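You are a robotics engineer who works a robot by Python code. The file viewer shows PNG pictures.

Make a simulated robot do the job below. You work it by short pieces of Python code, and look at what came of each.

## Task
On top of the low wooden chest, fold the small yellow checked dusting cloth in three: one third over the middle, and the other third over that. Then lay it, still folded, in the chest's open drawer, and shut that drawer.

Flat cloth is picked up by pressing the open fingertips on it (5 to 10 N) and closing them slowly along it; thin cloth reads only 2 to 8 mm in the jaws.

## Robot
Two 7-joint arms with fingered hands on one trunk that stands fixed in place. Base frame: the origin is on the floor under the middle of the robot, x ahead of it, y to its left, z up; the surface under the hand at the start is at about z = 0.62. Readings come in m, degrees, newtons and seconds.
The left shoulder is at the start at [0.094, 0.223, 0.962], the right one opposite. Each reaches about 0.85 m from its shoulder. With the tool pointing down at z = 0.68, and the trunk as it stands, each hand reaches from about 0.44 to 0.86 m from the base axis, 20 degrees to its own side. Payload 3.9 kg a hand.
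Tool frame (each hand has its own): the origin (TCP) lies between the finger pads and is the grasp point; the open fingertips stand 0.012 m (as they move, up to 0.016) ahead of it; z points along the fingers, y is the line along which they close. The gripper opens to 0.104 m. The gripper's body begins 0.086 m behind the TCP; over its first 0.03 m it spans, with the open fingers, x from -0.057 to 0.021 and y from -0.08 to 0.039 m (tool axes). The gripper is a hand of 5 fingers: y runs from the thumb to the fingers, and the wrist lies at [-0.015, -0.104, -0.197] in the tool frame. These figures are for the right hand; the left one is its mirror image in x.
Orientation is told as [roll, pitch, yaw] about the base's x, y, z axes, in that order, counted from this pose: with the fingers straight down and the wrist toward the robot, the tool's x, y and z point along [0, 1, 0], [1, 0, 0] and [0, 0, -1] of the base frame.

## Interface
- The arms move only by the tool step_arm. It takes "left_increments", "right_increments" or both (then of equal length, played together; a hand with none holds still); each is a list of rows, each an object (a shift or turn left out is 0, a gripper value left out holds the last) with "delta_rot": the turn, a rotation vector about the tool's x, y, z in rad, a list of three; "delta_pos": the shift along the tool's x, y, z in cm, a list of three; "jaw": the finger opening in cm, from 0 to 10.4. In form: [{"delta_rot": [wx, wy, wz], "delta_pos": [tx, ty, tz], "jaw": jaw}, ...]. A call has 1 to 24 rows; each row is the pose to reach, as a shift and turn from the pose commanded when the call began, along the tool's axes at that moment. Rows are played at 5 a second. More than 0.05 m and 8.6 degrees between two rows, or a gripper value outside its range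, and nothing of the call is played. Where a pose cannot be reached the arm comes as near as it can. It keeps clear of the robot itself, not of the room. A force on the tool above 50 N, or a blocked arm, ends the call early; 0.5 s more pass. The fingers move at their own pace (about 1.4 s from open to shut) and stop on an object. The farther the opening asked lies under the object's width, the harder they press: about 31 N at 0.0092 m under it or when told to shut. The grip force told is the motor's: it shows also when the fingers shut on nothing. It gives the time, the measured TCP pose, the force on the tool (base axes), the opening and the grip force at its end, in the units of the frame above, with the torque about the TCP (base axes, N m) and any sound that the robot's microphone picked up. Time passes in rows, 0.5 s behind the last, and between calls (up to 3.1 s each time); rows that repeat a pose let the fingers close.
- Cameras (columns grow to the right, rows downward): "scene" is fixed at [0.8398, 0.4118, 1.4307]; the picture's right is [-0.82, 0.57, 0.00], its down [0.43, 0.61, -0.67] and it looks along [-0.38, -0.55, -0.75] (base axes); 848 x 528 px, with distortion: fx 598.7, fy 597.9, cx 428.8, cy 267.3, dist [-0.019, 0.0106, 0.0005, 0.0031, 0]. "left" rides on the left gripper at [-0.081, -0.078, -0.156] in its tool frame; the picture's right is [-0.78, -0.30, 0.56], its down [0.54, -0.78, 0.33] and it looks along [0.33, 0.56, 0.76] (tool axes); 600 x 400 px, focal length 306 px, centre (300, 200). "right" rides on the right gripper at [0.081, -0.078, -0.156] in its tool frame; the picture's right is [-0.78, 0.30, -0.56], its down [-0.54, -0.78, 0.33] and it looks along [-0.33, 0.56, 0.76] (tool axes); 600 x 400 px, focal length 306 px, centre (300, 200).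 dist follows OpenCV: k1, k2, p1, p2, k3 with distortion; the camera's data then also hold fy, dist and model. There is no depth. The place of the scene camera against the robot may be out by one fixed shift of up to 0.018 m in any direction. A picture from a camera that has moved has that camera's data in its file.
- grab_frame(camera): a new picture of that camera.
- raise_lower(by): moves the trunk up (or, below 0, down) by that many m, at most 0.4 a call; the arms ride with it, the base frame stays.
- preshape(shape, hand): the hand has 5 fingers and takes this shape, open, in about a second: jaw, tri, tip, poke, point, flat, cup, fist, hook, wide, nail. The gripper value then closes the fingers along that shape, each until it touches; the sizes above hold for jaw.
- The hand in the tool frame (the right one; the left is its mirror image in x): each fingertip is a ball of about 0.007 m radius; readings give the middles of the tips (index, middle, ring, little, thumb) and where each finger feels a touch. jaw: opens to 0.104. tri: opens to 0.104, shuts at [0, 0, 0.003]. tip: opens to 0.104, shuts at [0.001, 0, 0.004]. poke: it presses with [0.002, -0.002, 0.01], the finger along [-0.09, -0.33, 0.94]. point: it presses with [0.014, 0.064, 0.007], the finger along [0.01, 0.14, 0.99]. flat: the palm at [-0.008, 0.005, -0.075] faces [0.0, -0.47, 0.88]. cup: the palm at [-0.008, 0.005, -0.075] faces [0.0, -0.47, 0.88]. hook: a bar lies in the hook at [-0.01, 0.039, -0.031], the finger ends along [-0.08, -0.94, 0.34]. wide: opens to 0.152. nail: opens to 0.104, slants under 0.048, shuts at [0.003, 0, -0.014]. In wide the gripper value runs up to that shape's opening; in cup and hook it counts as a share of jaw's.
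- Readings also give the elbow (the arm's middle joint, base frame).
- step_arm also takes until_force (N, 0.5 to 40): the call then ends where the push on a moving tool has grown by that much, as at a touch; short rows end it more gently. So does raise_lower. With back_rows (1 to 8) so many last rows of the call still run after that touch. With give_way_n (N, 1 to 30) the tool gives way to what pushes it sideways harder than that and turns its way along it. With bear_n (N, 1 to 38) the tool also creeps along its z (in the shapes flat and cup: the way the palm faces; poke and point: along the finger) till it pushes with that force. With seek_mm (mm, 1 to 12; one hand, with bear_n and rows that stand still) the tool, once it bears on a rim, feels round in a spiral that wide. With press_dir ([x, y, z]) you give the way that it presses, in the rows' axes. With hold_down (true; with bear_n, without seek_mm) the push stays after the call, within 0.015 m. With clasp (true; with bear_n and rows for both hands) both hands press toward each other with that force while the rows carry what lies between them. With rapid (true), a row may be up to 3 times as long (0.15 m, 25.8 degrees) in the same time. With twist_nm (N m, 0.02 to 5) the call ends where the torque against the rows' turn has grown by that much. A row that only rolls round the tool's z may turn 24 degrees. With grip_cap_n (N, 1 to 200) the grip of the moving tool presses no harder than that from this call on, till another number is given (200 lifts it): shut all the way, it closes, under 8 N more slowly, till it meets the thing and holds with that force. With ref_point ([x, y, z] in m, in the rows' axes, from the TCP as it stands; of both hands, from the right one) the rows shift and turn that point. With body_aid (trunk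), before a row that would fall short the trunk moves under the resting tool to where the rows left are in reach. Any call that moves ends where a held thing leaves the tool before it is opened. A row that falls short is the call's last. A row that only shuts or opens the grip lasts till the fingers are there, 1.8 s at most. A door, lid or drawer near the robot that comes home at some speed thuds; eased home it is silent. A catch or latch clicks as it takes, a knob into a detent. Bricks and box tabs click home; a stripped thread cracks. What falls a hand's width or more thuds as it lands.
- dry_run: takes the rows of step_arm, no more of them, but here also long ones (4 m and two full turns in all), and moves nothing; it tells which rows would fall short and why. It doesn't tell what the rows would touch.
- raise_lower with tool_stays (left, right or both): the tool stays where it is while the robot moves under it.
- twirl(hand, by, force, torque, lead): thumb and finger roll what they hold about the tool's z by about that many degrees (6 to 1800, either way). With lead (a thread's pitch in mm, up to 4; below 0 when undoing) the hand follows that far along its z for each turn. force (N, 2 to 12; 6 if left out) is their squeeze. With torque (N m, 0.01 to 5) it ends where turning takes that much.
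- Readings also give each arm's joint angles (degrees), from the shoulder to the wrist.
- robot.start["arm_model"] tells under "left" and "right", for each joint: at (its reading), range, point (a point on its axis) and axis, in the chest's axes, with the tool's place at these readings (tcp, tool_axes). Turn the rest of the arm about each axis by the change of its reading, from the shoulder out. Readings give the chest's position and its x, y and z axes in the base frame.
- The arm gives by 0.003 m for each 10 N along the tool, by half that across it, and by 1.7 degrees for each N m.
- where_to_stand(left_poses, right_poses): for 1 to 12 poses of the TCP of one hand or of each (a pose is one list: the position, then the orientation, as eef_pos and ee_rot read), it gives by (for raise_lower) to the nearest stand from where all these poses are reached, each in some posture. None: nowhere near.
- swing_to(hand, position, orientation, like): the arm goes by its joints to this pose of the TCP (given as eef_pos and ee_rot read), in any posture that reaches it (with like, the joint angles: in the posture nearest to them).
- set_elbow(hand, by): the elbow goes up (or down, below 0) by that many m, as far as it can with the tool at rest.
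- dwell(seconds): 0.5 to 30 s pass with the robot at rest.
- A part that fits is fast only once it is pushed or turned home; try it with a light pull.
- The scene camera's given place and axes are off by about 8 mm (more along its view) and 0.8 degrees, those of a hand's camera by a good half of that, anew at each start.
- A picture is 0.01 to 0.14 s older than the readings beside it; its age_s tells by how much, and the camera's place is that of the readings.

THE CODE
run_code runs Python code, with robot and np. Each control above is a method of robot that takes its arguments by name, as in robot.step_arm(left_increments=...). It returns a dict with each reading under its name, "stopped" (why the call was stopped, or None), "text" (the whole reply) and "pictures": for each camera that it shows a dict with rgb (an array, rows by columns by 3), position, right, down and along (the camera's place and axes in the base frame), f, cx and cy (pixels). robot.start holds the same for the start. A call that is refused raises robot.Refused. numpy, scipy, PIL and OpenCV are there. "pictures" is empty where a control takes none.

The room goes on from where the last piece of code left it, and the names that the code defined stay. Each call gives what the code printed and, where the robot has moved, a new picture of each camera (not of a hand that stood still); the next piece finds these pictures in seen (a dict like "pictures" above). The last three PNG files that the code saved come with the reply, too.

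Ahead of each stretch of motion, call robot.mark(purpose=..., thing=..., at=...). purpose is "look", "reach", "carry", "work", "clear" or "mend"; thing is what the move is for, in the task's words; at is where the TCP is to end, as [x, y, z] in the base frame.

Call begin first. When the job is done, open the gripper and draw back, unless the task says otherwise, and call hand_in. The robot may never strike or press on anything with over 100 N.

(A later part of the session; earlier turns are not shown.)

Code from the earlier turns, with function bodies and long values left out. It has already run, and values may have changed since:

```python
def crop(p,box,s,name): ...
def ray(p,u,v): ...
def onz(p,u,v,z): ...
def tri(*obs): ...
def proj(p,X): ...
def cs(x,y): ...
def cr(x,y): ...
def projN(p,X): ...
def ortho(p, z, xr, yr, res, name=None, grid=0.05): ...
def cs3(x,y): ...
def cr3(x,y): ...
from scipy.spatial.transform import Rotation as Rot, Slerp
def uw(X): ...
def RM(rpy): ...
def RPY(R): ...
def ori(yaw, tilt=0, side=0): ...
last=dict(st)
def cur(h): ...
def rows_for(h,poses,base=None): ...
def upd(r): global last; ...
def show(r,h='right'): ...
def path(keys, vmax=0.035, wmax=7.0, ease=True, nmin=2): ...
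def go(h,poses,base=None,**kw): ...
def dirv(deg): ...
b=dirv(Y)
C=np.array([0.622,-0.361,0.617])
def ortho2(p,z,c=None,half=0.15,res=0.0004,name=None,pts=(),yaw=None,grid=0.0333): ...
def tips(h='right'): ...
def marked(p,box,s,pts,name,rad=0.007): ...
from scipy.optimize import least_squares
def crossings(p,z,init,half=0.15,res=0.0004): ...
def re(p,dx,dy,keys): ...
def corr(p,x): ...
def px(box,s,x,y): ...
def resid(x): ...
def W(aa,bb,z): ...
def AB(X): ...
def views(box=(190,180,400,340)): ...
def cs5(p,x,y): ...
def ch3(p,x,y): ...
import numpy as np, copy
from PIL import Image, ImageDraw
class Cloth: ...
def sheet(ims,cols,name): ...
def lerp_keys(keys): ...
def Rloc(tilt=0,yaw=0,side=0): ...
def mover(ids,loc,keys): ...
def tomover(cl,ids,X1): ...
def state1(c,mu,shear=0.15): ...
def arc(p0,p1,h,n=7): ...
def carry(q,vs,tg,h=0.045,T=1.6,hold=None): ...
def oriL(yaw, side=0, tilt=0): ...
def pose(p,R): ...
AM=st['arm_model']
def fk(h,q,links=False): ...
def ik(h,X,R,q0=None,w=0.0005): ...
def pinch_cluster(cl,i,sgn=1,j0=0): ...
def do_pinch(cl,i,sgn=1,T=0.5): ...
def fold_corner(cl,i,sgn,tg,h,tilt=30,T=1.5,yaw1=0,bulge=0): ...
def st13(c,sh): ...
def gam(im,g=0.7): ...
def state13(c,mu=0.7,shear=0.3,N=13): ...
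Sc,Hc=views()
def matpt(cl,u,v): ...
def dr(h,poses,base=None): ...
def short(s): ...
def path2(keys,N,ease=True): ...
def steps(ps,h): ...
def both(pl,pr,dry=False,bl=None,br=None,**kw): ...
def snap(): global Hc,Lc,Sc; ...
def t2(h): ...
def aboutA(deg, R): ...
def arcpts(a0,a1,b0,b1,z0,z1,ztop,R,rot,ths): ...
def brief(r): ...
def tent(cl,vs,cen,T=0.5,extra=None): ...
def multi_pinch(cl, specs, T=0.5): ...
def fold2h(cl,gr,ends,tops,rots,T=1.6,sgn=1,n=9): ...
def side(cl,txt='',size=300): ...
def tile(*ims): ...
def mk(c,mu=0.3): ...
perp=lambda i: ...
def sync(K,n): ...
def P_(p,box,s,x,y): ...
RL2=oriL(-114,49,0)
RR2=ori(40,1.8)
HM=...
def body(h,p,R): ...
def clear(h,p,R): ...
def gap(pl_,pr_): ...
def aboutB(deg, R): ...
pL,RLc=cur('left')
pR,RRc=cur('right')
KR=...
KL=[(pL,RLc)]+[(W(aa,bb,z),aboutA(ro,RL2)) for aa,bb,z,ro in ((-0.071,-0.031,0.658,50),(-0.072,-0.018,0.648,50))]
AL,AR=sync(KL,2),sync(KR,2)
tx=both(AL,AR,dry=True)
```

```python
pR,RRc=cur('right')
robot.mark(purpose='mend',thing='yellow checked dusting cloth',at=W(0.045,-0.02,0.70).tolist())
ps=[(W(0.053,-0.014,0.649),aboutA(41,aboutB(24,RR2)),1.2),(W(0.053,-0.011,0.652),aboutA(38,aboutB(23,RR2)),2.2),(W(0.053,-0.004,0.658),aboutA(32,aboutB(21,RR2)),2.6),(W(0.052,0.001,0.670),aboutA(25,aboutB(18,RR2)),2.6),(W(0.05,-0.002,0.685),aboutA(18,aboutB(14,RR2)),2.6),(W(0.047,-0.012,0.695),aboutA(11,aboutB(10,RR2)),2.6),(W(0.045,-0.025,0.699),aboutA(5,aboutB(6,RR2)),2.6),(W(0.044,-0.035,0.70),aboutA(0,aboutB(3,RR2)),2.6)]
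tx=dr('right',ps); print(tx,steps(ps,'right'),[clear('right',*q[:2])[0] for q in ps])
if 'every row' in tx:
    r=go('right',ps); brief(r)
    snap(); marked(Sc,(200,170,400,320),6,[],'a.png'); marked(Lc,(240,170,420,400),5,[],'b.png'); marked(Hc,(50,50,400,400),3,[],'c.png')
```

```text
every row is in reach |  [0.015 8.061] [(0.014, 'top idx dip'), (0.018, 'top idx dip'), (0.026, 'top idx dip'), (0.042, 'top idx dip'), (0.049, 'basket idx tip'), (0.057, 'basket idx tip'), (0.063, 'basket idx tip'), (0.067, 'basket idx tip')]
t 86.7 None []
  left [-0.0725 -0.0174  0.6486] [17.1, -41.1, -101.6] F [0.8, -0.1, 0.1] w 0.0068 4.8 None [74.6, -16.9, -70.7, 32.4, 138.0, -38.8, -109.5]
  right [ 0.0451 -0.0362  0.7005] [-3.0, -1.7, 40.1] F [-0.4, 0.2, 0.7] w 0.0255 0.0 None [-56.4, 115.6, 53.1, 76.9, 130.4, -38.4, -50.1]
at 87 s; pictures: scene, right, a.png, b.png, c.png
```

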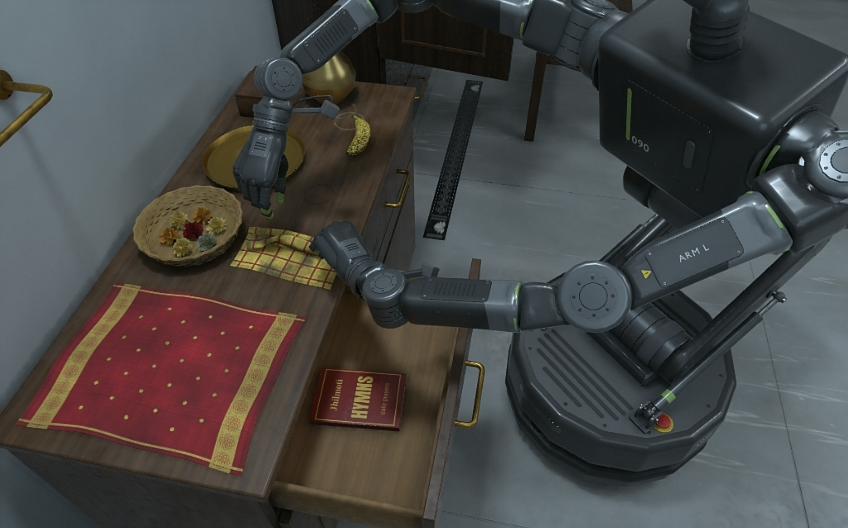

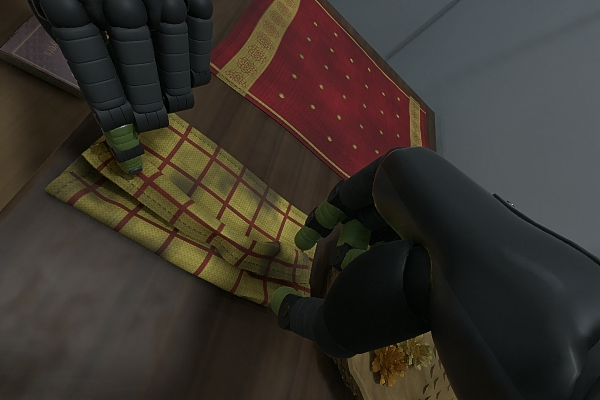

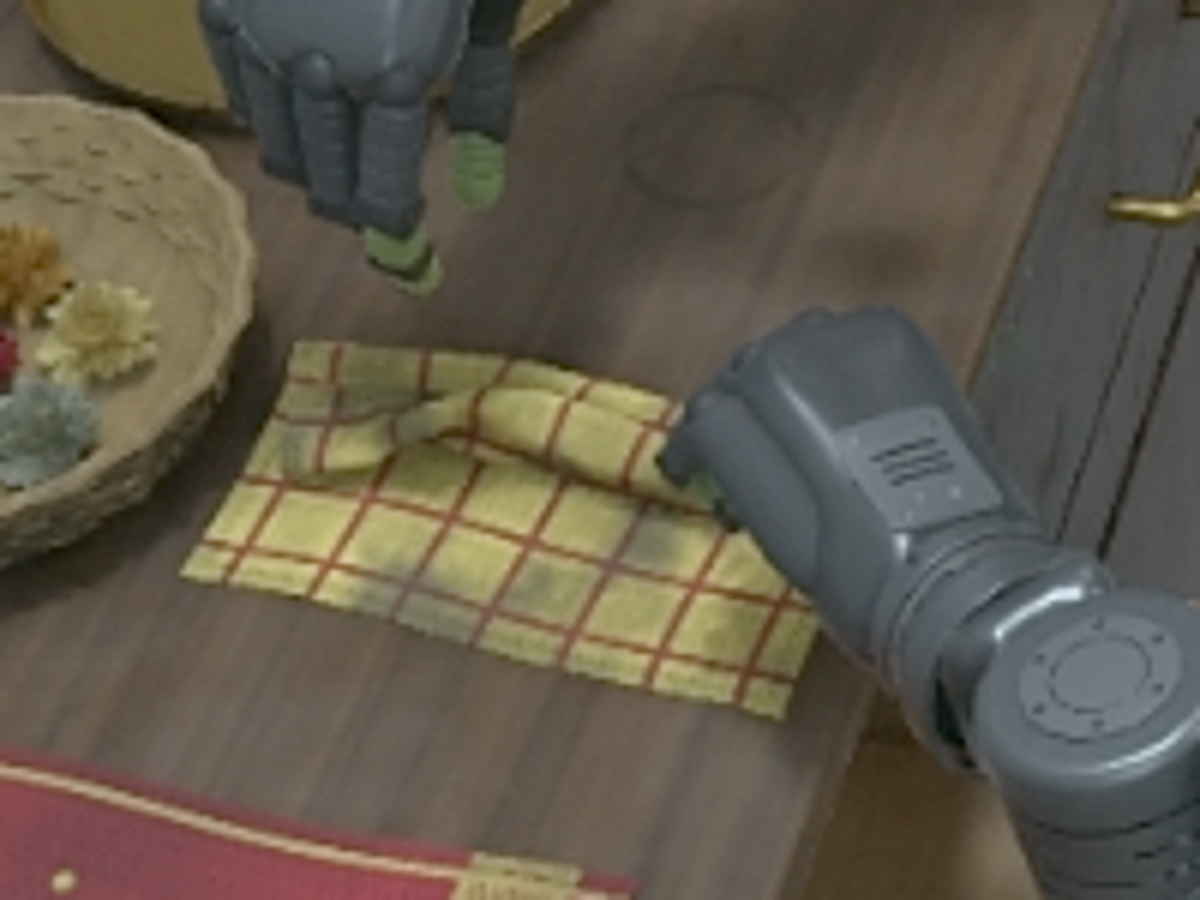

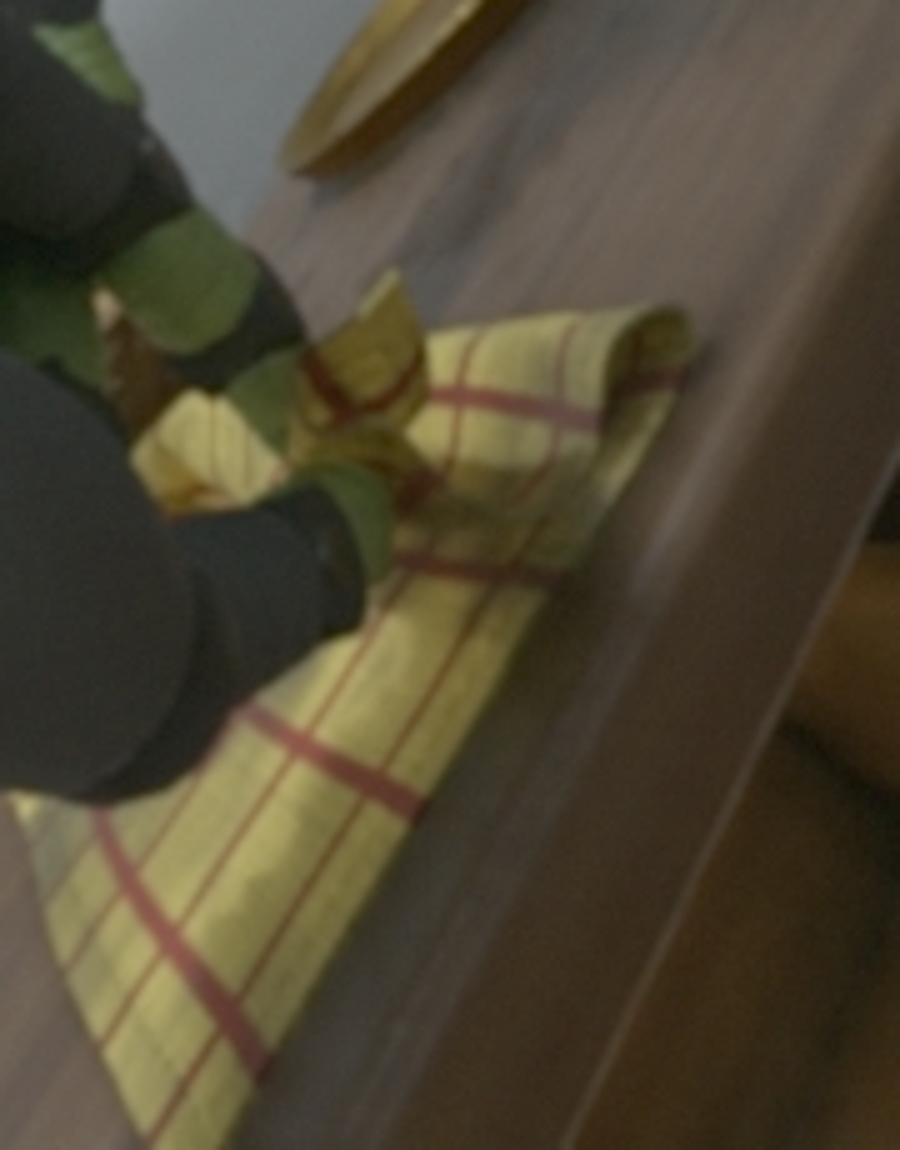

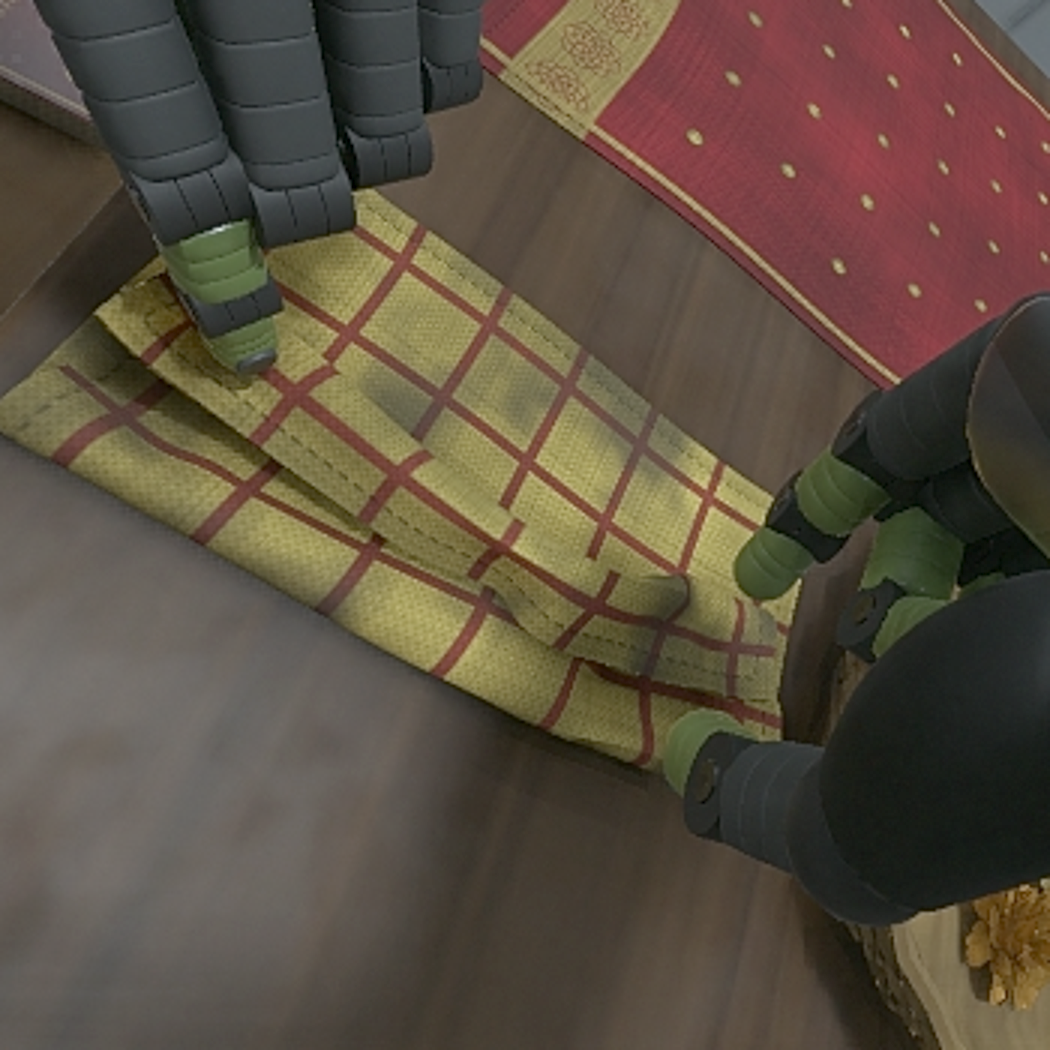

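```python
gam(ortho2(Hc,0.632,c=C-0.02*b,half=0.12,res=0.00025,pts=t2('left'),grid=0.02)).save('a.png'); gam(ortho2(Sc,0.632,c=C-0.02*b,half=0.12,res=0.00025,grid=0.02)).save('b.png')
marked(Sc,(235,215,325,270),12,[],'c.png')
for k,(s_,h_) in {'(2,6)':((648,424),(402,478)),'(3,6)':((566,398),(503,548)),'(4,6)':((477,398),(597,605)),'(6,6)':((328,425),(734,648)),'(6,4)':((333,385),(728,710)),'(5,4)':((425,390),(643,688))}.items():
    X,e=tri(P_(Sc,(200,170),6,*s_),P_(Hc,(50,50),3,*h_)); print(k,AB(X),e)
```

```text
(2,6) [-0.0232 -0.0247  0.6478] [0.0002, 0.0002]
(3,6) [ 0.0044 -0.0244  0.6491] [0.0007, 0.0007]
(4,6) [ 0.0334 -0.0189  0.6434] [0.0012, 0.0012]
(6,6) [0.0784 0.0003 0.6334] [0.0005, 0.0005]
(6,4) [ 0.0855 -0.0156  0.6329] [0.0015, 0.0015]
(5,4) [ 0.0587 -0.0248  0.6324] [0.0006, 0.0006]
at 87 s; pictures: a.png, b.png, c.png
```

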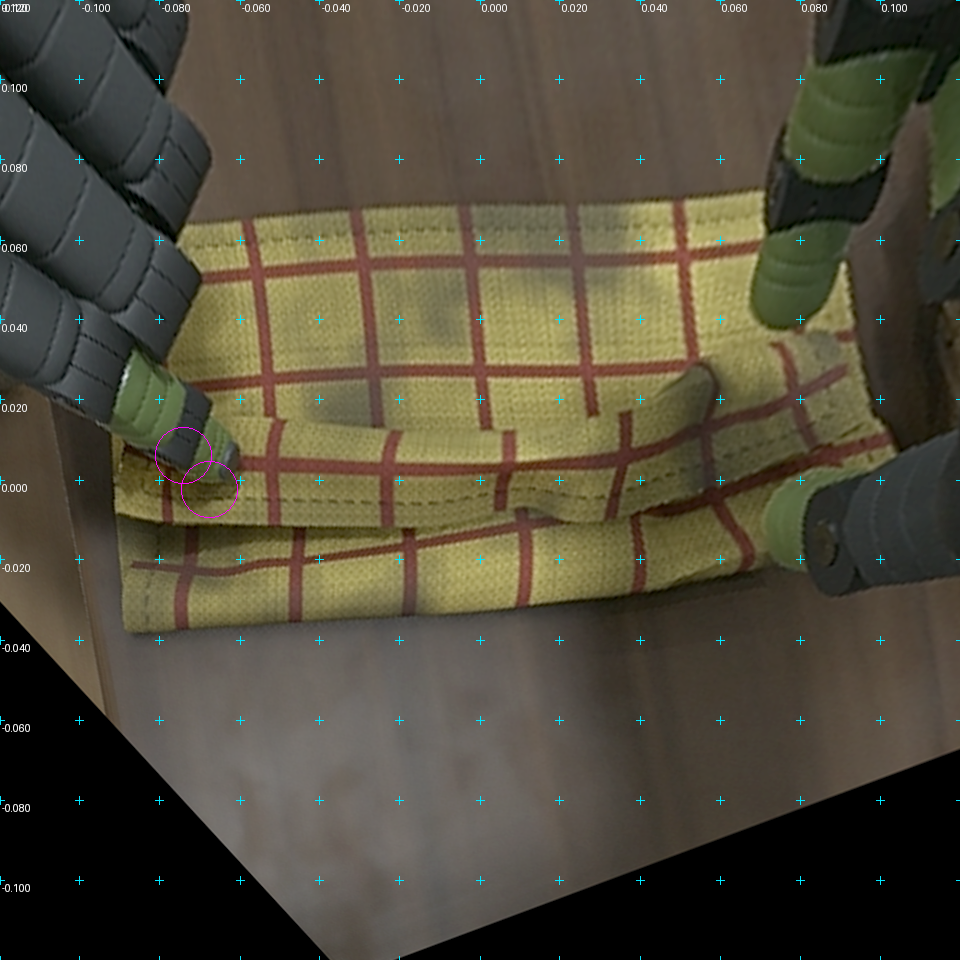

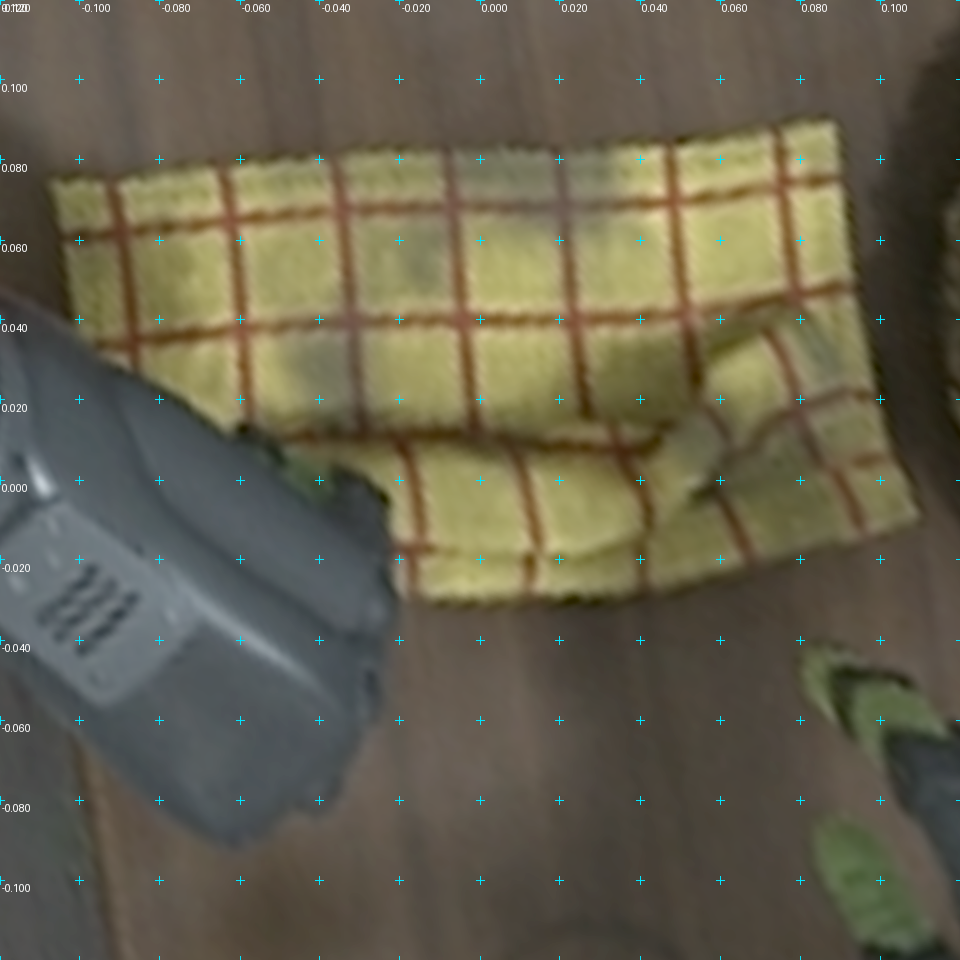

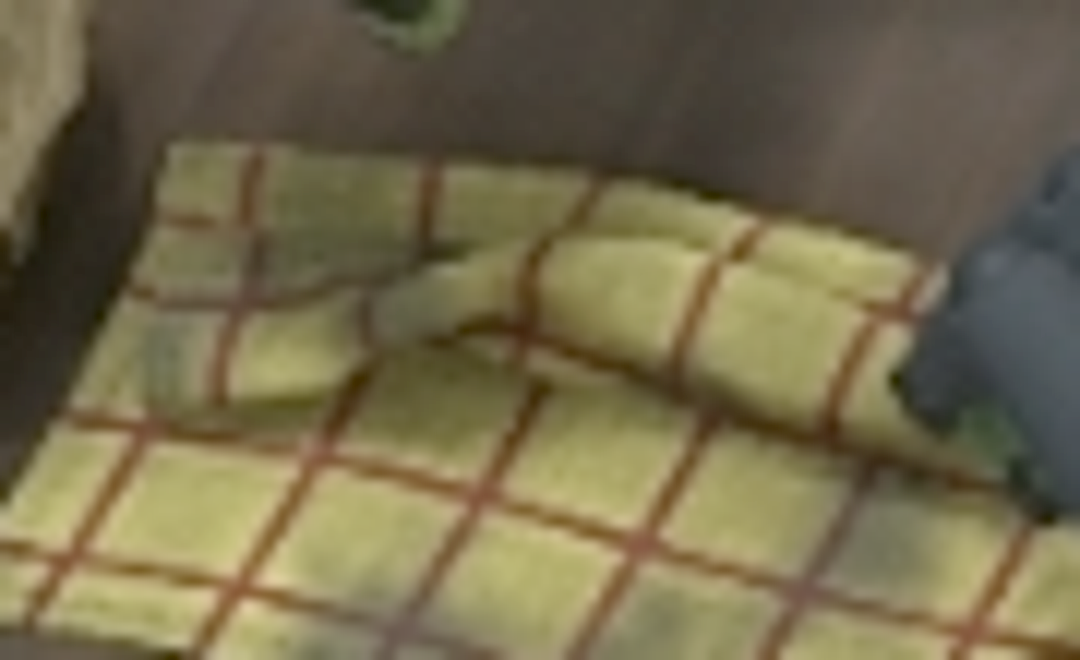

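```python
pL,RLc=cur('left'); pR,RRc=cur('right')
RS=ori(36,42)
KR=[(pR,RRc,2.6),(W(0.025,-0.065,0.692),ori(38,20),3.0),(W(0.0,-0.085,0.668),RS,3.0)]
KL=[(pL,RLc,0),(W(-0.072,-0.022,0.660),aboutA(45,RL2),0),(W(-0.072,-0.030,0.670),aboutA(40,RL2),0)]
AR=path2(KR,8); AL=[q[:2] for q in path2(KL,8)]
tx=both(AL,AR,dry=True); print(tx.split('left fingertips')[0],steps(AR,'right'))
print(clear('right',*AR[-1][:2]),gap(AL[-1],AR[-1]),{k:AB(v[0]) for k,v in body('right',*AR[-1][:2]).items() if k in('wrist','cam','th base')})
q,e,m=ik('right',AR[-1][0],AR[-1][1],last['right_joint angles']); print(np.round(q),fk('right',q,True)[2][3:])
print('banana',onz(Sc,360,135,0.635),onz(Sc,350,155,0.635),onz(Sc,354,116,0.635))
```

```text
right hand would fall short: row 5, 6, 7, 8 (row 5: joint 1, 5 at its end (1 is at the shoulder); short by 0.009 m and 5.0 degrees; another posture of the arm reaches the last pose; with body_aid the robot looks for a place from which the rows are in reach)
 [0.011 6.158]
[(0.036, 'top th ip'), (0.042, 'top th mcp')] (0.06, 'idx dip', 'idx dip') {'th base': array([ 0.0025, -0.1931,  0.6985]), 'wrist': array([ 0.0197, -0.2937,  0.7448]), 'cam': array([-0.0773, -0.2491,  0.7317])}
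[-66.  93.  58.  98. 164. -19. -89.] [array([ 0.1279, -0.5489,  0.9548]), array([ 0.2175, -0.5506,  0.9131]), array([ 0.4002, -0.5126,  0.8268]), array([ 0.4414, -0.4862,  0.8015])]
banana [ 0.3394 -0.5963  0.635 ] [ 0.3931 -0.5463  0.635 ] [ 0.3142 -0.6676  0.635 ]
at 87 s; pictures: scene
```

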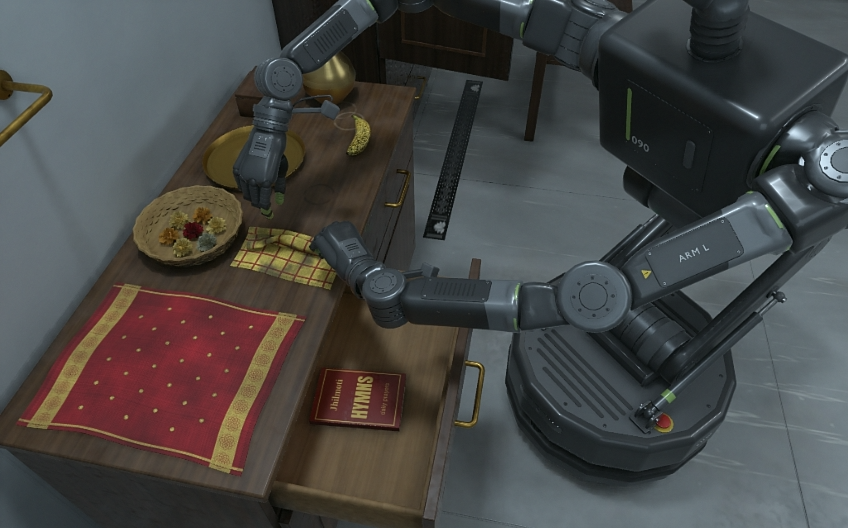

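```python
need={'scoop':(W(0.0,-0.06,0.66),ori(36,42)),'scoop far':(W(0.05,-0.04,0.66),ori(36,42)),'mid':(W(0.05,-0.07,0.69),ori(36,0)),'end1':(W(0.05,-0.01,0.647),aboutA(55,aboutB(20,ori(38)))),
'f2 start':(W(0.05,0.045,0.632),ori(38,0)),'f2 scoop':(W(0.04,0.06,0.66),ori(38,-40)),'f2 end':(W(0.05,-0.06,0.645),ori(38,50)),'pick':(W(0.0,-0.035,0.635),ori(-52,0)),'pick2':(W(0.0,-0.035,0.635),ori(38,0)),'drawer':(np.array([0.49,-0.18,0.48]),ori(45,0)),'drawer2':(np.array([0.49,-0.18,0.48]),ori(-45,0))}
for nm,q0 in {'now':last['right_joint angles'],'normal a':[50,50,-50,80,90,-60,0],'normal b':[60,30,-20,70,-90,60,120],'normal c':[40,40,-10,70,-30,70,0],'normal d':[40,40,-10,70,30,-70,0]}.items():
    q=q0; print(nm)
    for k,(p,R) in need.items():
        q,e,m=ik('right',p,R,q); print('   ',k,np.round(q),round(e,3),round(m),'elbow',fk('right',q,True)[2][3])
```

```text
now
    scoop [-66.  97.  57.  97. 164. -15. -87.] 0.069 0 elbow [ 0.1536 -0.5453  0.9576]
    scoop far [-66. 104.  58.  87. 164. -18. -84.] 0.078 0 elbow [ 0.1882 -0.5369  0.9619]
    mid [-47. 117.  36.  76. 144. -36. -56.] 0.0 19 elbow [ 0.2424 -0.5103  1.0148]
    end1 [-66. 147.  51.  58.  96. -69. -29.] 0.036 0 elbow [ 0.3764 -0.3878  0.9826]
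    f2 start [-66. 138.  41.  54. 164. -35. -66.] 0.003 0 elbow [ 0.3466 -0.4312  0.9763]
    f2 scoop [-66. 147.  55.  50. 113. -63. -27.] 0.052 0 elbow [ 0.3768 -0.3871  0.9837]
    f2 end [-66. 100.  58.  89. 164. -20. -86.] 0.109 0 elbow [ 0.1684 -0.5422  0.9595]
    pick [-40. 147.  -6.  95. 164.   7.  28.] 0.091 0 elbow [ 0.3352 -0.4028  1.0914]
    pick2 [-46. 134.  13.  82.  13.  22.  90.] 0.0 13 elbow [ 0.3074 -0.4561  1.0481]
    drawer [-66. 147.  22. 103. -36. -18. 138.] 0.027 0 elbow [ 0.3727 -0.3948  0.976 ]
    drawer2 [-66. 147.  33. 112.  40. -55. 150.] 0.08 0 elbow [ 0.3744 -0.3917  0.9781]
normal a
    scoop [ 18.  60.  -8.  84. 144. -37. -91.] 0.0 20 elbow [ 0.1155 -0.5041  0.7941]
    scoop far [ 33.  55. -13.  68. 137. -46. -89.] 0.0 27 elbow [ 0.1661 -0.4875  0.7817]
    mid [ 62.  64. -37.  76.  91. -65. -37.] 0.0 50 elbow [ 0.2152 -0.5113  0.8634]
    end1 [ 90.  21. -65.  28.  46. -92. -46.] 0.0 23 elbow [ 0.3953 -0.322   0.8785]
    f2 start [ 70.  38. -30.  52.  73. -68. -46.] 0.0 47 elbow [ 0.3138 -0.4169  0.8148]
    f2 scoop [ 98.  13. -60.   7.  59. -82. -45.] 0.021 5 elbow [ 0.4139 -0.2821  0.9204]
    f2 end [  69.   39.   83.    2.   34.  -93. -116.] 0.043 0 elbow [ 0.2864 -0.4426  0.8126]
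    pick [ 95.  11. -83.   2.  57. -80.  51.] 0.126 0 elbow [ 0.4123 -0.2629  0.8937]
    pick2 [ 70.  65. -61.  82.  95. -50. -32.] 0.0 62 elbow [ 0.2251 -0.5108  0.8754]
    drawer [ 53.  51. -71.  99.  49. -34.   6.] 0.0 45 elbow [ 0.2284 -0.4657  0.7868]
    drawer2 [ 32.  21. -44. 100. -12. -95.  87.] 0.0 20 elbow [ 0.1868 -0.3259  0.6641]
normal b
    scoop [ 21.  37.  18.  84. -75.  57. 108.] 0.0 58 elbow [ 0.1291 -0.4259  0.7062]
    scoop far [ 34.  38.  14.  68. -75.  62. 103.] 0.0 53 elbow [ 0.1845 -0.4279  0.722 ]
    mid [ 58.  61. -29.  76. -93.  69. 143.] 0.0 29 elbow [ 0.2171 -0.5042  0.8466]
    end1 [  90.   21.  -64.   29. -136.   93.  134.] 0.0 22 elbow [ 0.395  -0.3216  0.8768]
    f2 start [ 75.  43. -47.  52. -95.  62. 136.] 0.0 36 elbow [ 0.3119 -0.4349  0.8389]
    f2 scoop [ 99.  14. -82.   7. -99.  81. 135.] 0.021 5 elbow [ 0.4139 -0.2821  0.9205]
    f2 end [ 38.  61. -34.  60.  -7.  53.  65.] 0.0 58 elbow [ 0.1702 -0.5027  0.8084]
    pick [ 57.  47. -41.  96.  22. -94.  79.] 0.0 21 elbow [ 0.2542 -0.4527  0.7911]
    pick2 [ 63.  62. -50.  82.  90. -54. -32.] 0.0 61 elbow [ 0.2218 -0.5053  0.8547]
    drawer [ 46.  49. -62.  99.  50. -38.   1.] 0.0 45 elbow [ 0.2128 -0.4591  0.7676]
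    drawer2 [ 29.  18. -39. 100. -16. -94.  82.] 0.0 21 elbow [ 0.1726 -0.3091  0.6548]
normal c
    scoop [ 34.  74. -41.  84.   5.  33.  61.] 0.0 60 elbow [ 0.1382 -0.5337  0.8669]
    scoop far [ 46.  66. -45.  68.  -9.  40.  73.] 0.0 66 elbow [ 0.1759 -0.5171  0.8421]
    mid [ 73.  68. -56.  76. -81.  59. 142.] 0.0 30 elbow [ 0.2142 -0.5204  0.8943]
    end1 [  93.   22.  -76.   29. -124.   90.  136.] 0.0 25 elbow [ 0.3966 -0.3255  0.8881]
    f2 start [ 80.  46. -60.  52. -86.  57. 136.] 0.0 36 elbow [ 0.3129 -0.4445  0.8593]
    f2 scoop [100.  14. -86.   7. -95.  81. 135.] 0.021 5 elbow [ 0.4139 -0.2821  0.9205]
    f2 end [  70.   40. -115.    2.   51.   92.   63.] 0.043 0 elbow [ 0.2955 -0.4214  0.7956]
    pick [ 116.   51. -127.   96.   53.  -69.  112.] 0.0 20 elbow [ 0.3097 -0.4687  0.9836]
    pick2 [ 116.   63. -127.   82.  127.  -30.  -44.] 0.0 20 elbow [ 0.2567 -0.5072  0.9733]
    drawer [  89.   48. -121.   99.   27.  -17.   52.] 0.0 26 elbow [ 0.3096 -0.4562  0.8807]
    drawer2 [ 57.  33. -79. 100.  12. -95. 114.] 0.0 20 elbow [ 0.2785 -0.3837  0.7433]
normal d
    scoop [ 24.  31.  24.  84.  96. -65. -70.] 0.0 50 elbow [ 0.1444 -0.3968  0.6879]
    scoop far [ 36.  33.  21.  68.  96. -68. -76.] 0.0 47 elbow [ 0.1972 -0.4063  0.7099]
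    mid [ 52.  51.  -9.  76.  73. -81. -39.] 0.0 34 elbow [ 0.2302 -0.4735  0.7998]
    end1 [ 88.  20. -57.  28.  38. -94. -47.] 0.0 21 elbow [ 0.3944 -0.3182  0.8711]
    f2 start [ 69.  37. -26.  52.  69. -70. -46.] 0.0 45 elbow [ 0.3149 -0.4114  0.8092]
    f2 scoop [ 98.  13. -58.   7.  57. -82. -45.] 0.021 5 elbow [ 0.4139 -0.2821  0.9204]
    f2 end [  69.   39.   83.    2.   34.  -93. -116.] 0.043 0 elbow [ 0.2865 -0.4426  0.8126]
    pick [ 95.  11. -83.   2.  57. -80.  51.] 0.126 0 elbow [ 0.4123 -0.2629  0.8937]
    pick2 [ 70.  65. -61.  82.  95. -50. -32.] 0.0 62 elbow [ 0.2251 -0.5108  0.8754]
    drawer [ 53.  51. -71.  99.  49. -34.   6.] 0.0 45 elbow [ 0.2284 -0.4657  0.7868]
    drawer2 [ 32.  21. -44. 100. -12. -95.  87.] 0.0 20 elbow [ 0.1868 -0.3259  0.6641]
at 87 s; pictures: none, as the robot has not moved
```

```python
snap()
Image.fromarray(Sc['rgb']).save('s_full.png')
marked(Sc,(200,170,400,320),6,t2('left')+t2('right'),'s_z.png')
marked(Hc,(0,0,600,400),2,t2('left')+t2('right'),'h_z.png')
brief(last)
```

```text
t 86.7 None []
  left [-0.0725 -0.0174  0.6486] [17.1, -41.1, -101.6] F [0.8, -0.1, 0.1] w 0.0068 4.8 [[-0.0053, 0.0096, 0.011], None, None, None, None] [74.6, -16.9, -70.7, 32.4, 138.0, -38.8, -109.5]
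  right [ 0.0451 -0.0362  0.7005] [-3.0, -1.7, 40.1] F [-0.4, 0.2, 0.7] w 0.0255 0.0 None [-56.4, 115.6, 53.1, 76.9, 130.4, -38.4, -50.1]
at 87 s; pictures: s_full.png, s_z.png, h_z.png
```

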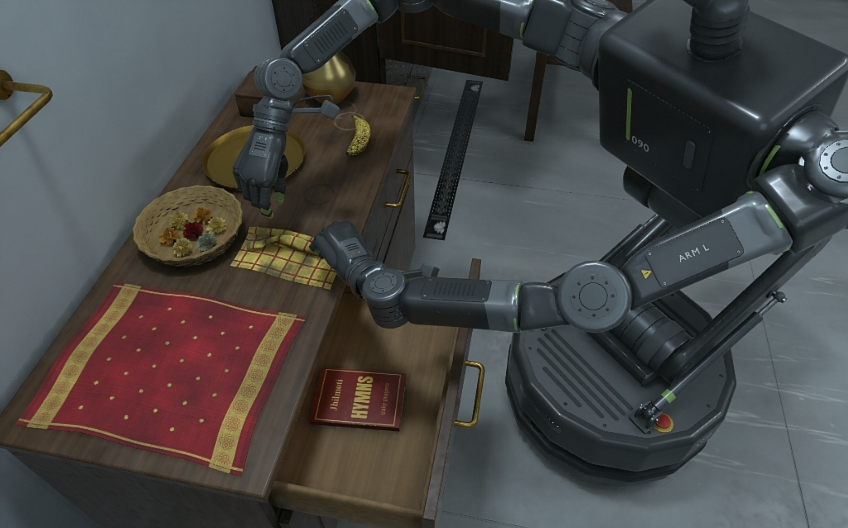

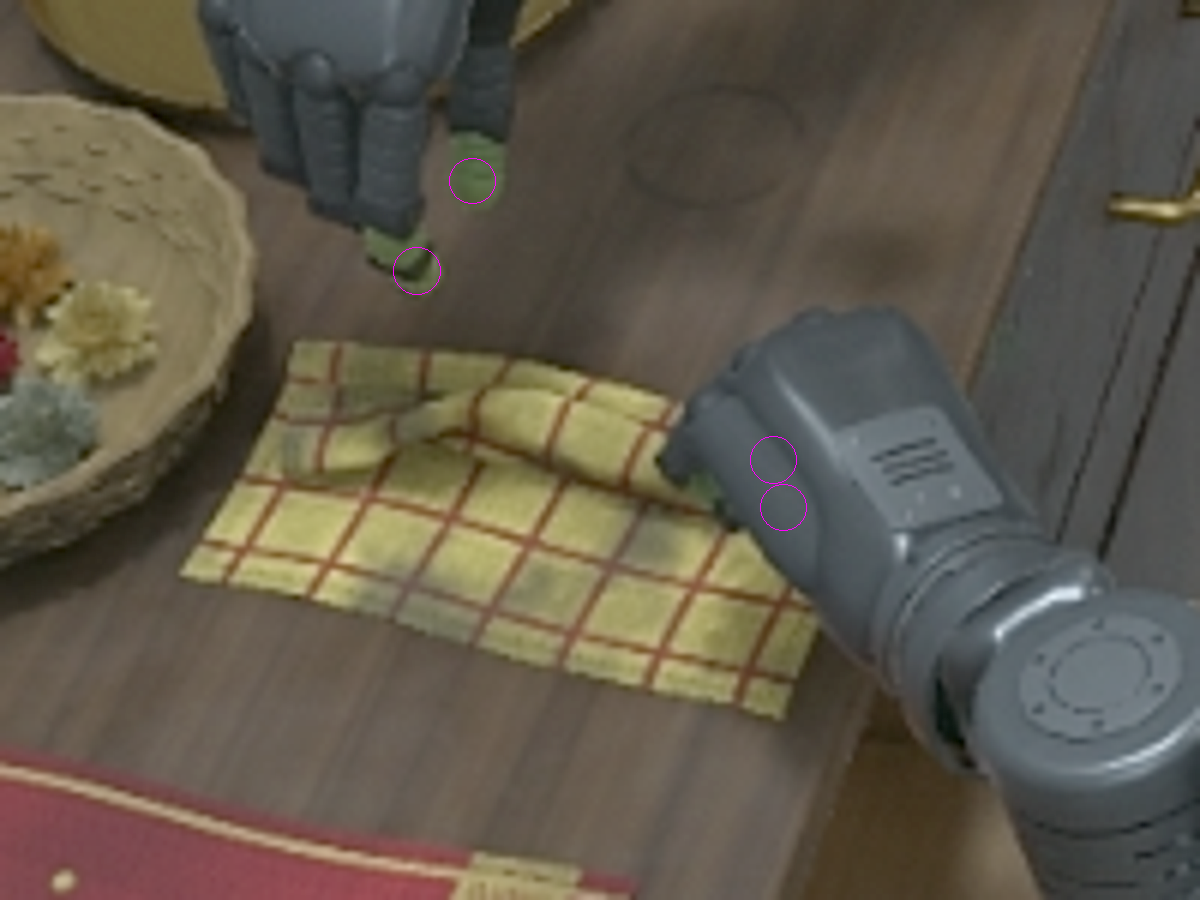

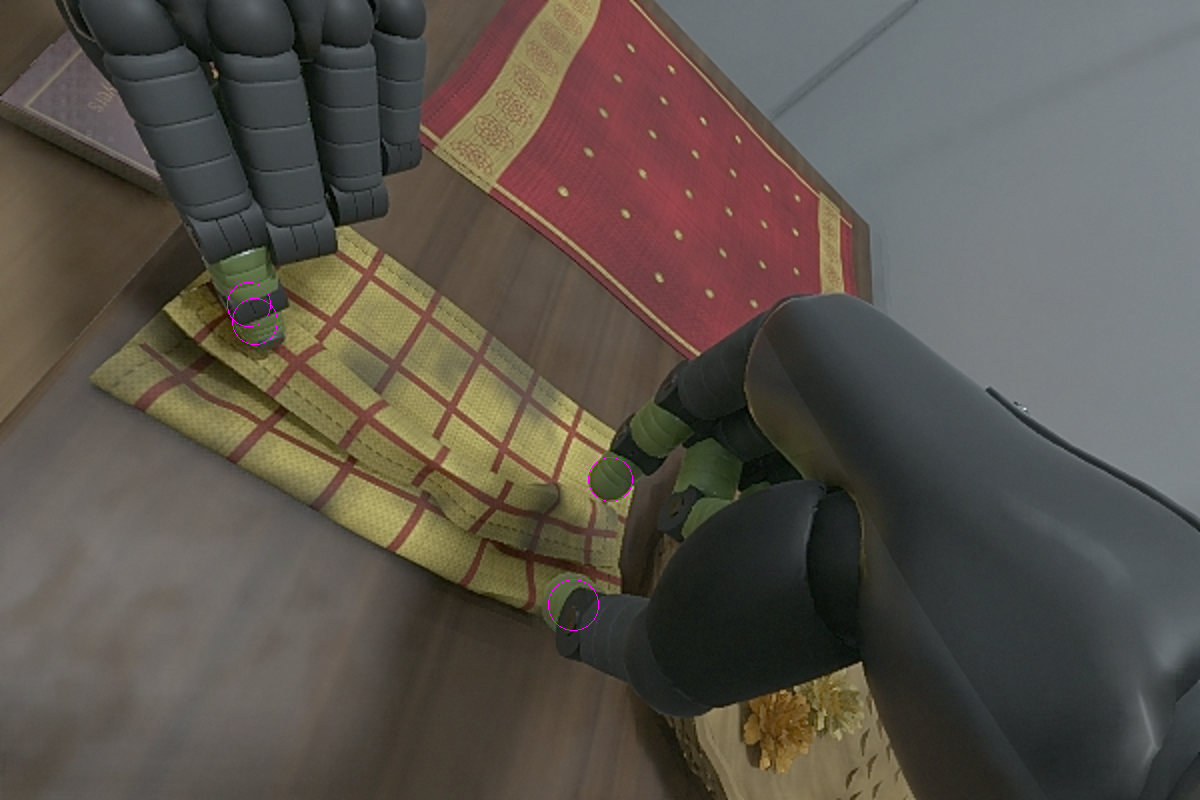

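```python
np.set_printoptions(precision=3,suppress=True,linewidth=160)
print(AM['right']['range'])
q0=np.array(last['right_joint angles'])
print('elbow',last['right_elbow'],last['left_elbow'])
for name,X,R,like in [('scoop hi',W(-0.01,-0.11,0.72),ori(36,42),[24,31,24,84,96,-65,-70]),('scoop hi2',W(-0.01,-0.11,0.72),ori(36,42),[18,60,-8,84,144,-37,-91]),('scoop hi3',W(-0.01,-0.11,0.72),ori(36,42),[50,50,-30,80,110,-60,-60])]:
    q1,e,m=ik('right',X,R,like)
    print(name,q1.round(0),round(e,4),round(m,1))
    for s in np.linspace(0,1,7):
        x,r,pts=fk('right',q0+(q1-q0)*s,True)
        print('   ',AB(x),np.round(RPY(r)),clear('right',x,r),gap(cur('left'),(x,r)),'elbow',pts[3].round(2))
```

```text
[[-66.0, 170.0], [-23.0, 147.0], [-147.0, 147.0], [2.0, 144.0], [-164.0, 164.0], [-115.0, 115.0], [-172.0, 172.0]]
elbow [0.2494, -0.5119, 0.9933] [0.3602, 0.1107, 0.8027]
scoop hi [ 17.  35.  33.  95.  99. -69. -61.] 0.0 46.3
    [ 0.042 -0.037  0.702] [-3. -2. 40.] [(0.071, 'basket idx tip'), (0.074, 'basket th tip')] (0.088, 'lit pip', 'idx pip') elbow [ 0.25 -0.51  0.99]
    [ 0.089 -0.118  0.748] [-7. -5. 35.] [(0.104, 'basket idx tip'), (0.112, 'basket th tip')] (0.172, 'ring pip', 'idx pip') elbow [ 0.17 -0.54  0.99]
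    [ 0.103 -0.187  0.764] [ -8. -10.  31.] [(0.147, 'top th ip'), (0.149, 'top idx dip')] (0.224, 'idx pip', 'idx pip') elbow [ 0.11 -0.55  0.96]
    [ 0.093 -0.226  0.753] [ -6. -16.  29.] [(0.134, 'top th ip'), (0.14, 'top idx dip')] (0.241, 'idx pip', 'idx dip') elbow [ 0.06 -0.54  0.9 ]
    [ 0.069 -0.225  0.731] [ -3. -23.  28.] [(0.108, 'top th ip'), (0.119, 'top idx dip')] (0.222, 'idx pip', 'idx dip') elbow [ 0.05 -0.52  0.82]
    [ 0.034 -0.183  0.714] [ -1. -32.  31.] [(0.087, 'top th ip'), (0.099, 'top th mcp')] (0.168, 'idx pip', 'idx dip') elbow [ 0.07 -0.47  0.75]
    [-0.01 -0.11  0.72] [  0. -42.  36.] [(0.088, 'top th ip'), (0.094, 'top th mcp')] (0.087, 'idx pip', 'idx tip') elbow [ 0.11 -0.42  0.7 ]
scoop hi2 [ -3.  65.  15.  95. 144. -38. -83.] 0.0 20.0
    [ 0.042 -0.037  0.702] [-3. -2. 40.] [(0.071, 'basket idx tip'), (0.074, 'basket th tip')] (0.088, 'lit pip', 'idx pip') elbow [ 0.25 -0.51  0.99]
    [ 0.067 -0.086  0.724] [-5. -5. 38.] [(0.083, 'basket idx tip'), (0.089, 'basket th tip')] (0.131, 'ring pip', 'idx pip') elbow [ 0.2  -0.53  1.  ]
    [ 0.076 -0.126  0.733] [ -6. -10.  36.] [(0.104, 'basket idx tip'), (0.111, 'basket idx dip')] (0.162, 'idx pip', 'idx dip') elbow [ 0.15 -0.54  0.98]
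    [ 0.07  -0.152  0.731] [ -5. -16.  35.] [(0.112, 'top th ip'), (0.118, 'top idx dip')] (0.171, 'idx pip', 'idx dip') elbow [ 0.11 -0.55  0.96]
    [ 0.052 -0.158  0.724] [ -4. -24.  34.] [(0.102, 'top th ip'), (0.113, 'top idx dip')] (0.162, 'idx pip', 'idx dip') elbow [ 0.08 -0.55  0.92]
    [ 0.025 -0.143  0.718] [ -2. -32.  35.] [(0.091, 'top th ip'), (0.103, 'top th mcp')] (0.134, 'idx pip', 'idx dip') elbow [ 0.07 -0.54  0.88]
    [-0.01 -0.11  0.72] [  0. -42.  36.] [(0.088, 'top th ip'), (0.094, 'top th mcp')] (0.087, 'idx pip', 'idx tip') elbow [ 0.07 -0.52  0.83]
scoop hi3 [ -3.  65.  15.  95. 144. -38. -83.] 0.0 20.0
    [ 0.042 -0.037  0.702] [-3. -2. 40.] [(0.071, 'basket idx tip'), (0.074, 'basket th tip')] (0.088, 'lit pip', 'idx pip') elbow [ 0.25 -0.51  0.99]
    [ 0.067 -0.086  0.724] [-5. -5. 38.] [(0.083, 'basket idx tip'), (0.089, 'basket th tip')] (0.131, 'ring pip', 'idx pip') elbow [ 0.2  -0.53  1.  ]
    [ 0.076 -0.126  0.733] [ -6. -10.  36.] [(0.104, 'basket idx tip'), (0.111, 'basket idx dip')] (0.162, 'idx pip', 'idx dip') elbow [ 0.15 -0.54  0.98]
    [ 0.07  -0.152  0.731] [ -5. -16.  35.] [(0.112, 'top th ip'), (0.118, 'top idx dip')] (0.171, 'idx pip', 'idx dip') elbow [ 0.11 -0.55  0.96]
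    [ 0.052 -0.158  0.724] [ -4. -24.  34.] [(0.102, 'top th ip'), (0.113, 'top idx dip')] (0.162, 'idx pip', 'idx dip') elbow [ 0.08 -0.55  0.92]
    [ 0.025 -0.143  0.718] [ -2. -32.  35.] [(0.091, 'top th ip'), (0.103, 'top th mcp')] (0.134, 'idx pip', 'idx dip') elbow [ 0.07 -0.54  0.88]
    [-0.01 -0.11  0.72] [  0. -42.  36.] [(0.088, 'top th ip'), (0.094, 'top th mcp')] (0.087, 'idx pip', 'idx tip') elbow [ 0.07 -0.52  0.83]
at 87 s; pictures: none, as the robot has not moved
```

```python
def ikfix(h,X,R,q0,j,val):
    lim=np.array(AM[h]['range'])
    def f(q):
        x,r=fk(h,q); return np.r_[(x-X),0.2*Rot.from_matrix(r@R.T).as_rotvec(),0.002*(q[j]-val)]
    s=least_squares(f,np.clip(q0,lim[:,0]+0.1,lim[:,1]-0.1),bounds=(lim[:,0],lim[:,1]),max_nfev=80)
    return s.x,np.linalg.norm(s.fun[:6]),np.minimum(s.x-lim[:,0],lim[:,1]-s.x).min()
X=W(-0.015,-0.095,0.68); R=ori(36,42)
q=np.array([17,35,33,95,99,-69,-61.])
for v in (20,30,40,50,60,70):
    q,e,m=ikfix('right',X,R,q,1,v); x,r,pts=fk('right',q,True)
    print(v,q.round(0),round(e,4),round(m),'elbow',pts[3].round(3),'wrist',pts[5].round(3))
print(HM)
print(last['right_fingertips'])
```

```text
20 [ 27.  20.  41.  91.  84. -82. -66.] 0.0 33 elbow [ 0.158 -0.347  0.665] wrist [ 0.375 -0.538  0.757]
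30 [ 19.  30.  31.  91.  96. -69. -66.] 0.0 46 elbow [ 0.118 -0.395  0.683] wrist [ 0.375 -0.538  0.757]
40 [ 12.  40.  23.  91. 108. -57. -69.] 0.0 53 elbow [ 0.091 -0.439  0.715] wrist [ 0.375 -0.538  0.757]
50 [  7.  50.  15.  91. 123. -47. -75.] 0.0 41 elbow [ 0.078 -0.477  0.755] wrist [ 0.375 -0.538  0.757]
60 [  4.  60.   7.  91. 141. -38. -86.] 0.0 23 elbow [ 0.076 -0.508  0.799] wrist [ 0.375 -0.538  0.757]
70 [   3.   70.   -2.   91.  164.  -33. -103.] 0.0 0 elbow [ 0.085 -0.53   0.847] wrist [ 0.375 -0.538  0.757]
{'idx tip': (0.001, 0.008, 0.003, 0.007), 'idx dip': (0.002, 0.02, -0.013, 0.009), 'idx pip': (0.005, 0.034, -0.038, 0.01), 'idx mcp': (0.012, 0.028, -0.08, 0.012), 'mid pip': (-0.011, 0.03, -0.038, 0.01), 'mid dip': (-0.01, 0.006, -0.036, 0.009), 'ring pip': (-0.028, 0.028, -0.042, 0.01), 'ring dip': (-0.026, 0.004, -0.042, 0.009), 'lit pip': (-0.046, 0.02, -0.047, 0.01), 'lit mcp': (-0.047, 0.015, -0.08, 0.011), 'th tip': (0, -0.008, 0.002, 0.007), 'th ip': (0.002, -0.022, -0.02, 0.01), 'th mcp': (0.004, -0.04, -0.05, 0.014), 'th base': (0, -0.06, -0.095, 0.021), 'wrist': (-0.015, -0.104, -0.197, 0.045), 'cam': (0.081, -0.078, -0.156, 0.025)}
[[0.0006, 0.0196, 0.0039], [-0.0079, -0.0048, -0.0477], [-0.0246, -0.0071, -0.0548], [-0.0361, -0.0085, -0.0619], [-0.0002, -0.0214, 0.0027]]
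at 87 s; pictures: none, as the robot has not moved
```

```python
X=W(-0.015,-0.09,0.685); R=ori(36,42)
robot.mark(purpose='mend',thing='doubled hem of the yellow checked dusting cloth',at=X.tolist())
r=robot.swing_to(hand='right',position=X.tolist(),orientation=[0,-42,36],like=[12,40,23,91,108,-57,-69]); upd(r); brief(r)
snap()
marked(Sc,(200,170,400,320),6,t2('left')+t2('right'),'s_z.png')
marked(Hc,(50,50,450,400),3,t2('left')+t2('right'),'h_z.png')
```

```text
t 90.0 None []
  left [-0.073 -0.017  0.649] [17.1, -41.0, -101.6] F [-0.1, -0.7, -0.6] w 0.0068 4.2 None [74.7, -16.9, -70.8, 32.5, 138.0, -38.7, -109.4]
  right [-0.015 -0.089  0.685] [0.1, -42.1, 35.9] F [-0.7, -0.2, 0.2] w 0.0255 0.1 None [12.1, 40.9, 22.1, 92.9, 108.4, -55.3, -67.5]
at 90 s; pictures: scene, right, s_z.png, h_z.png
```

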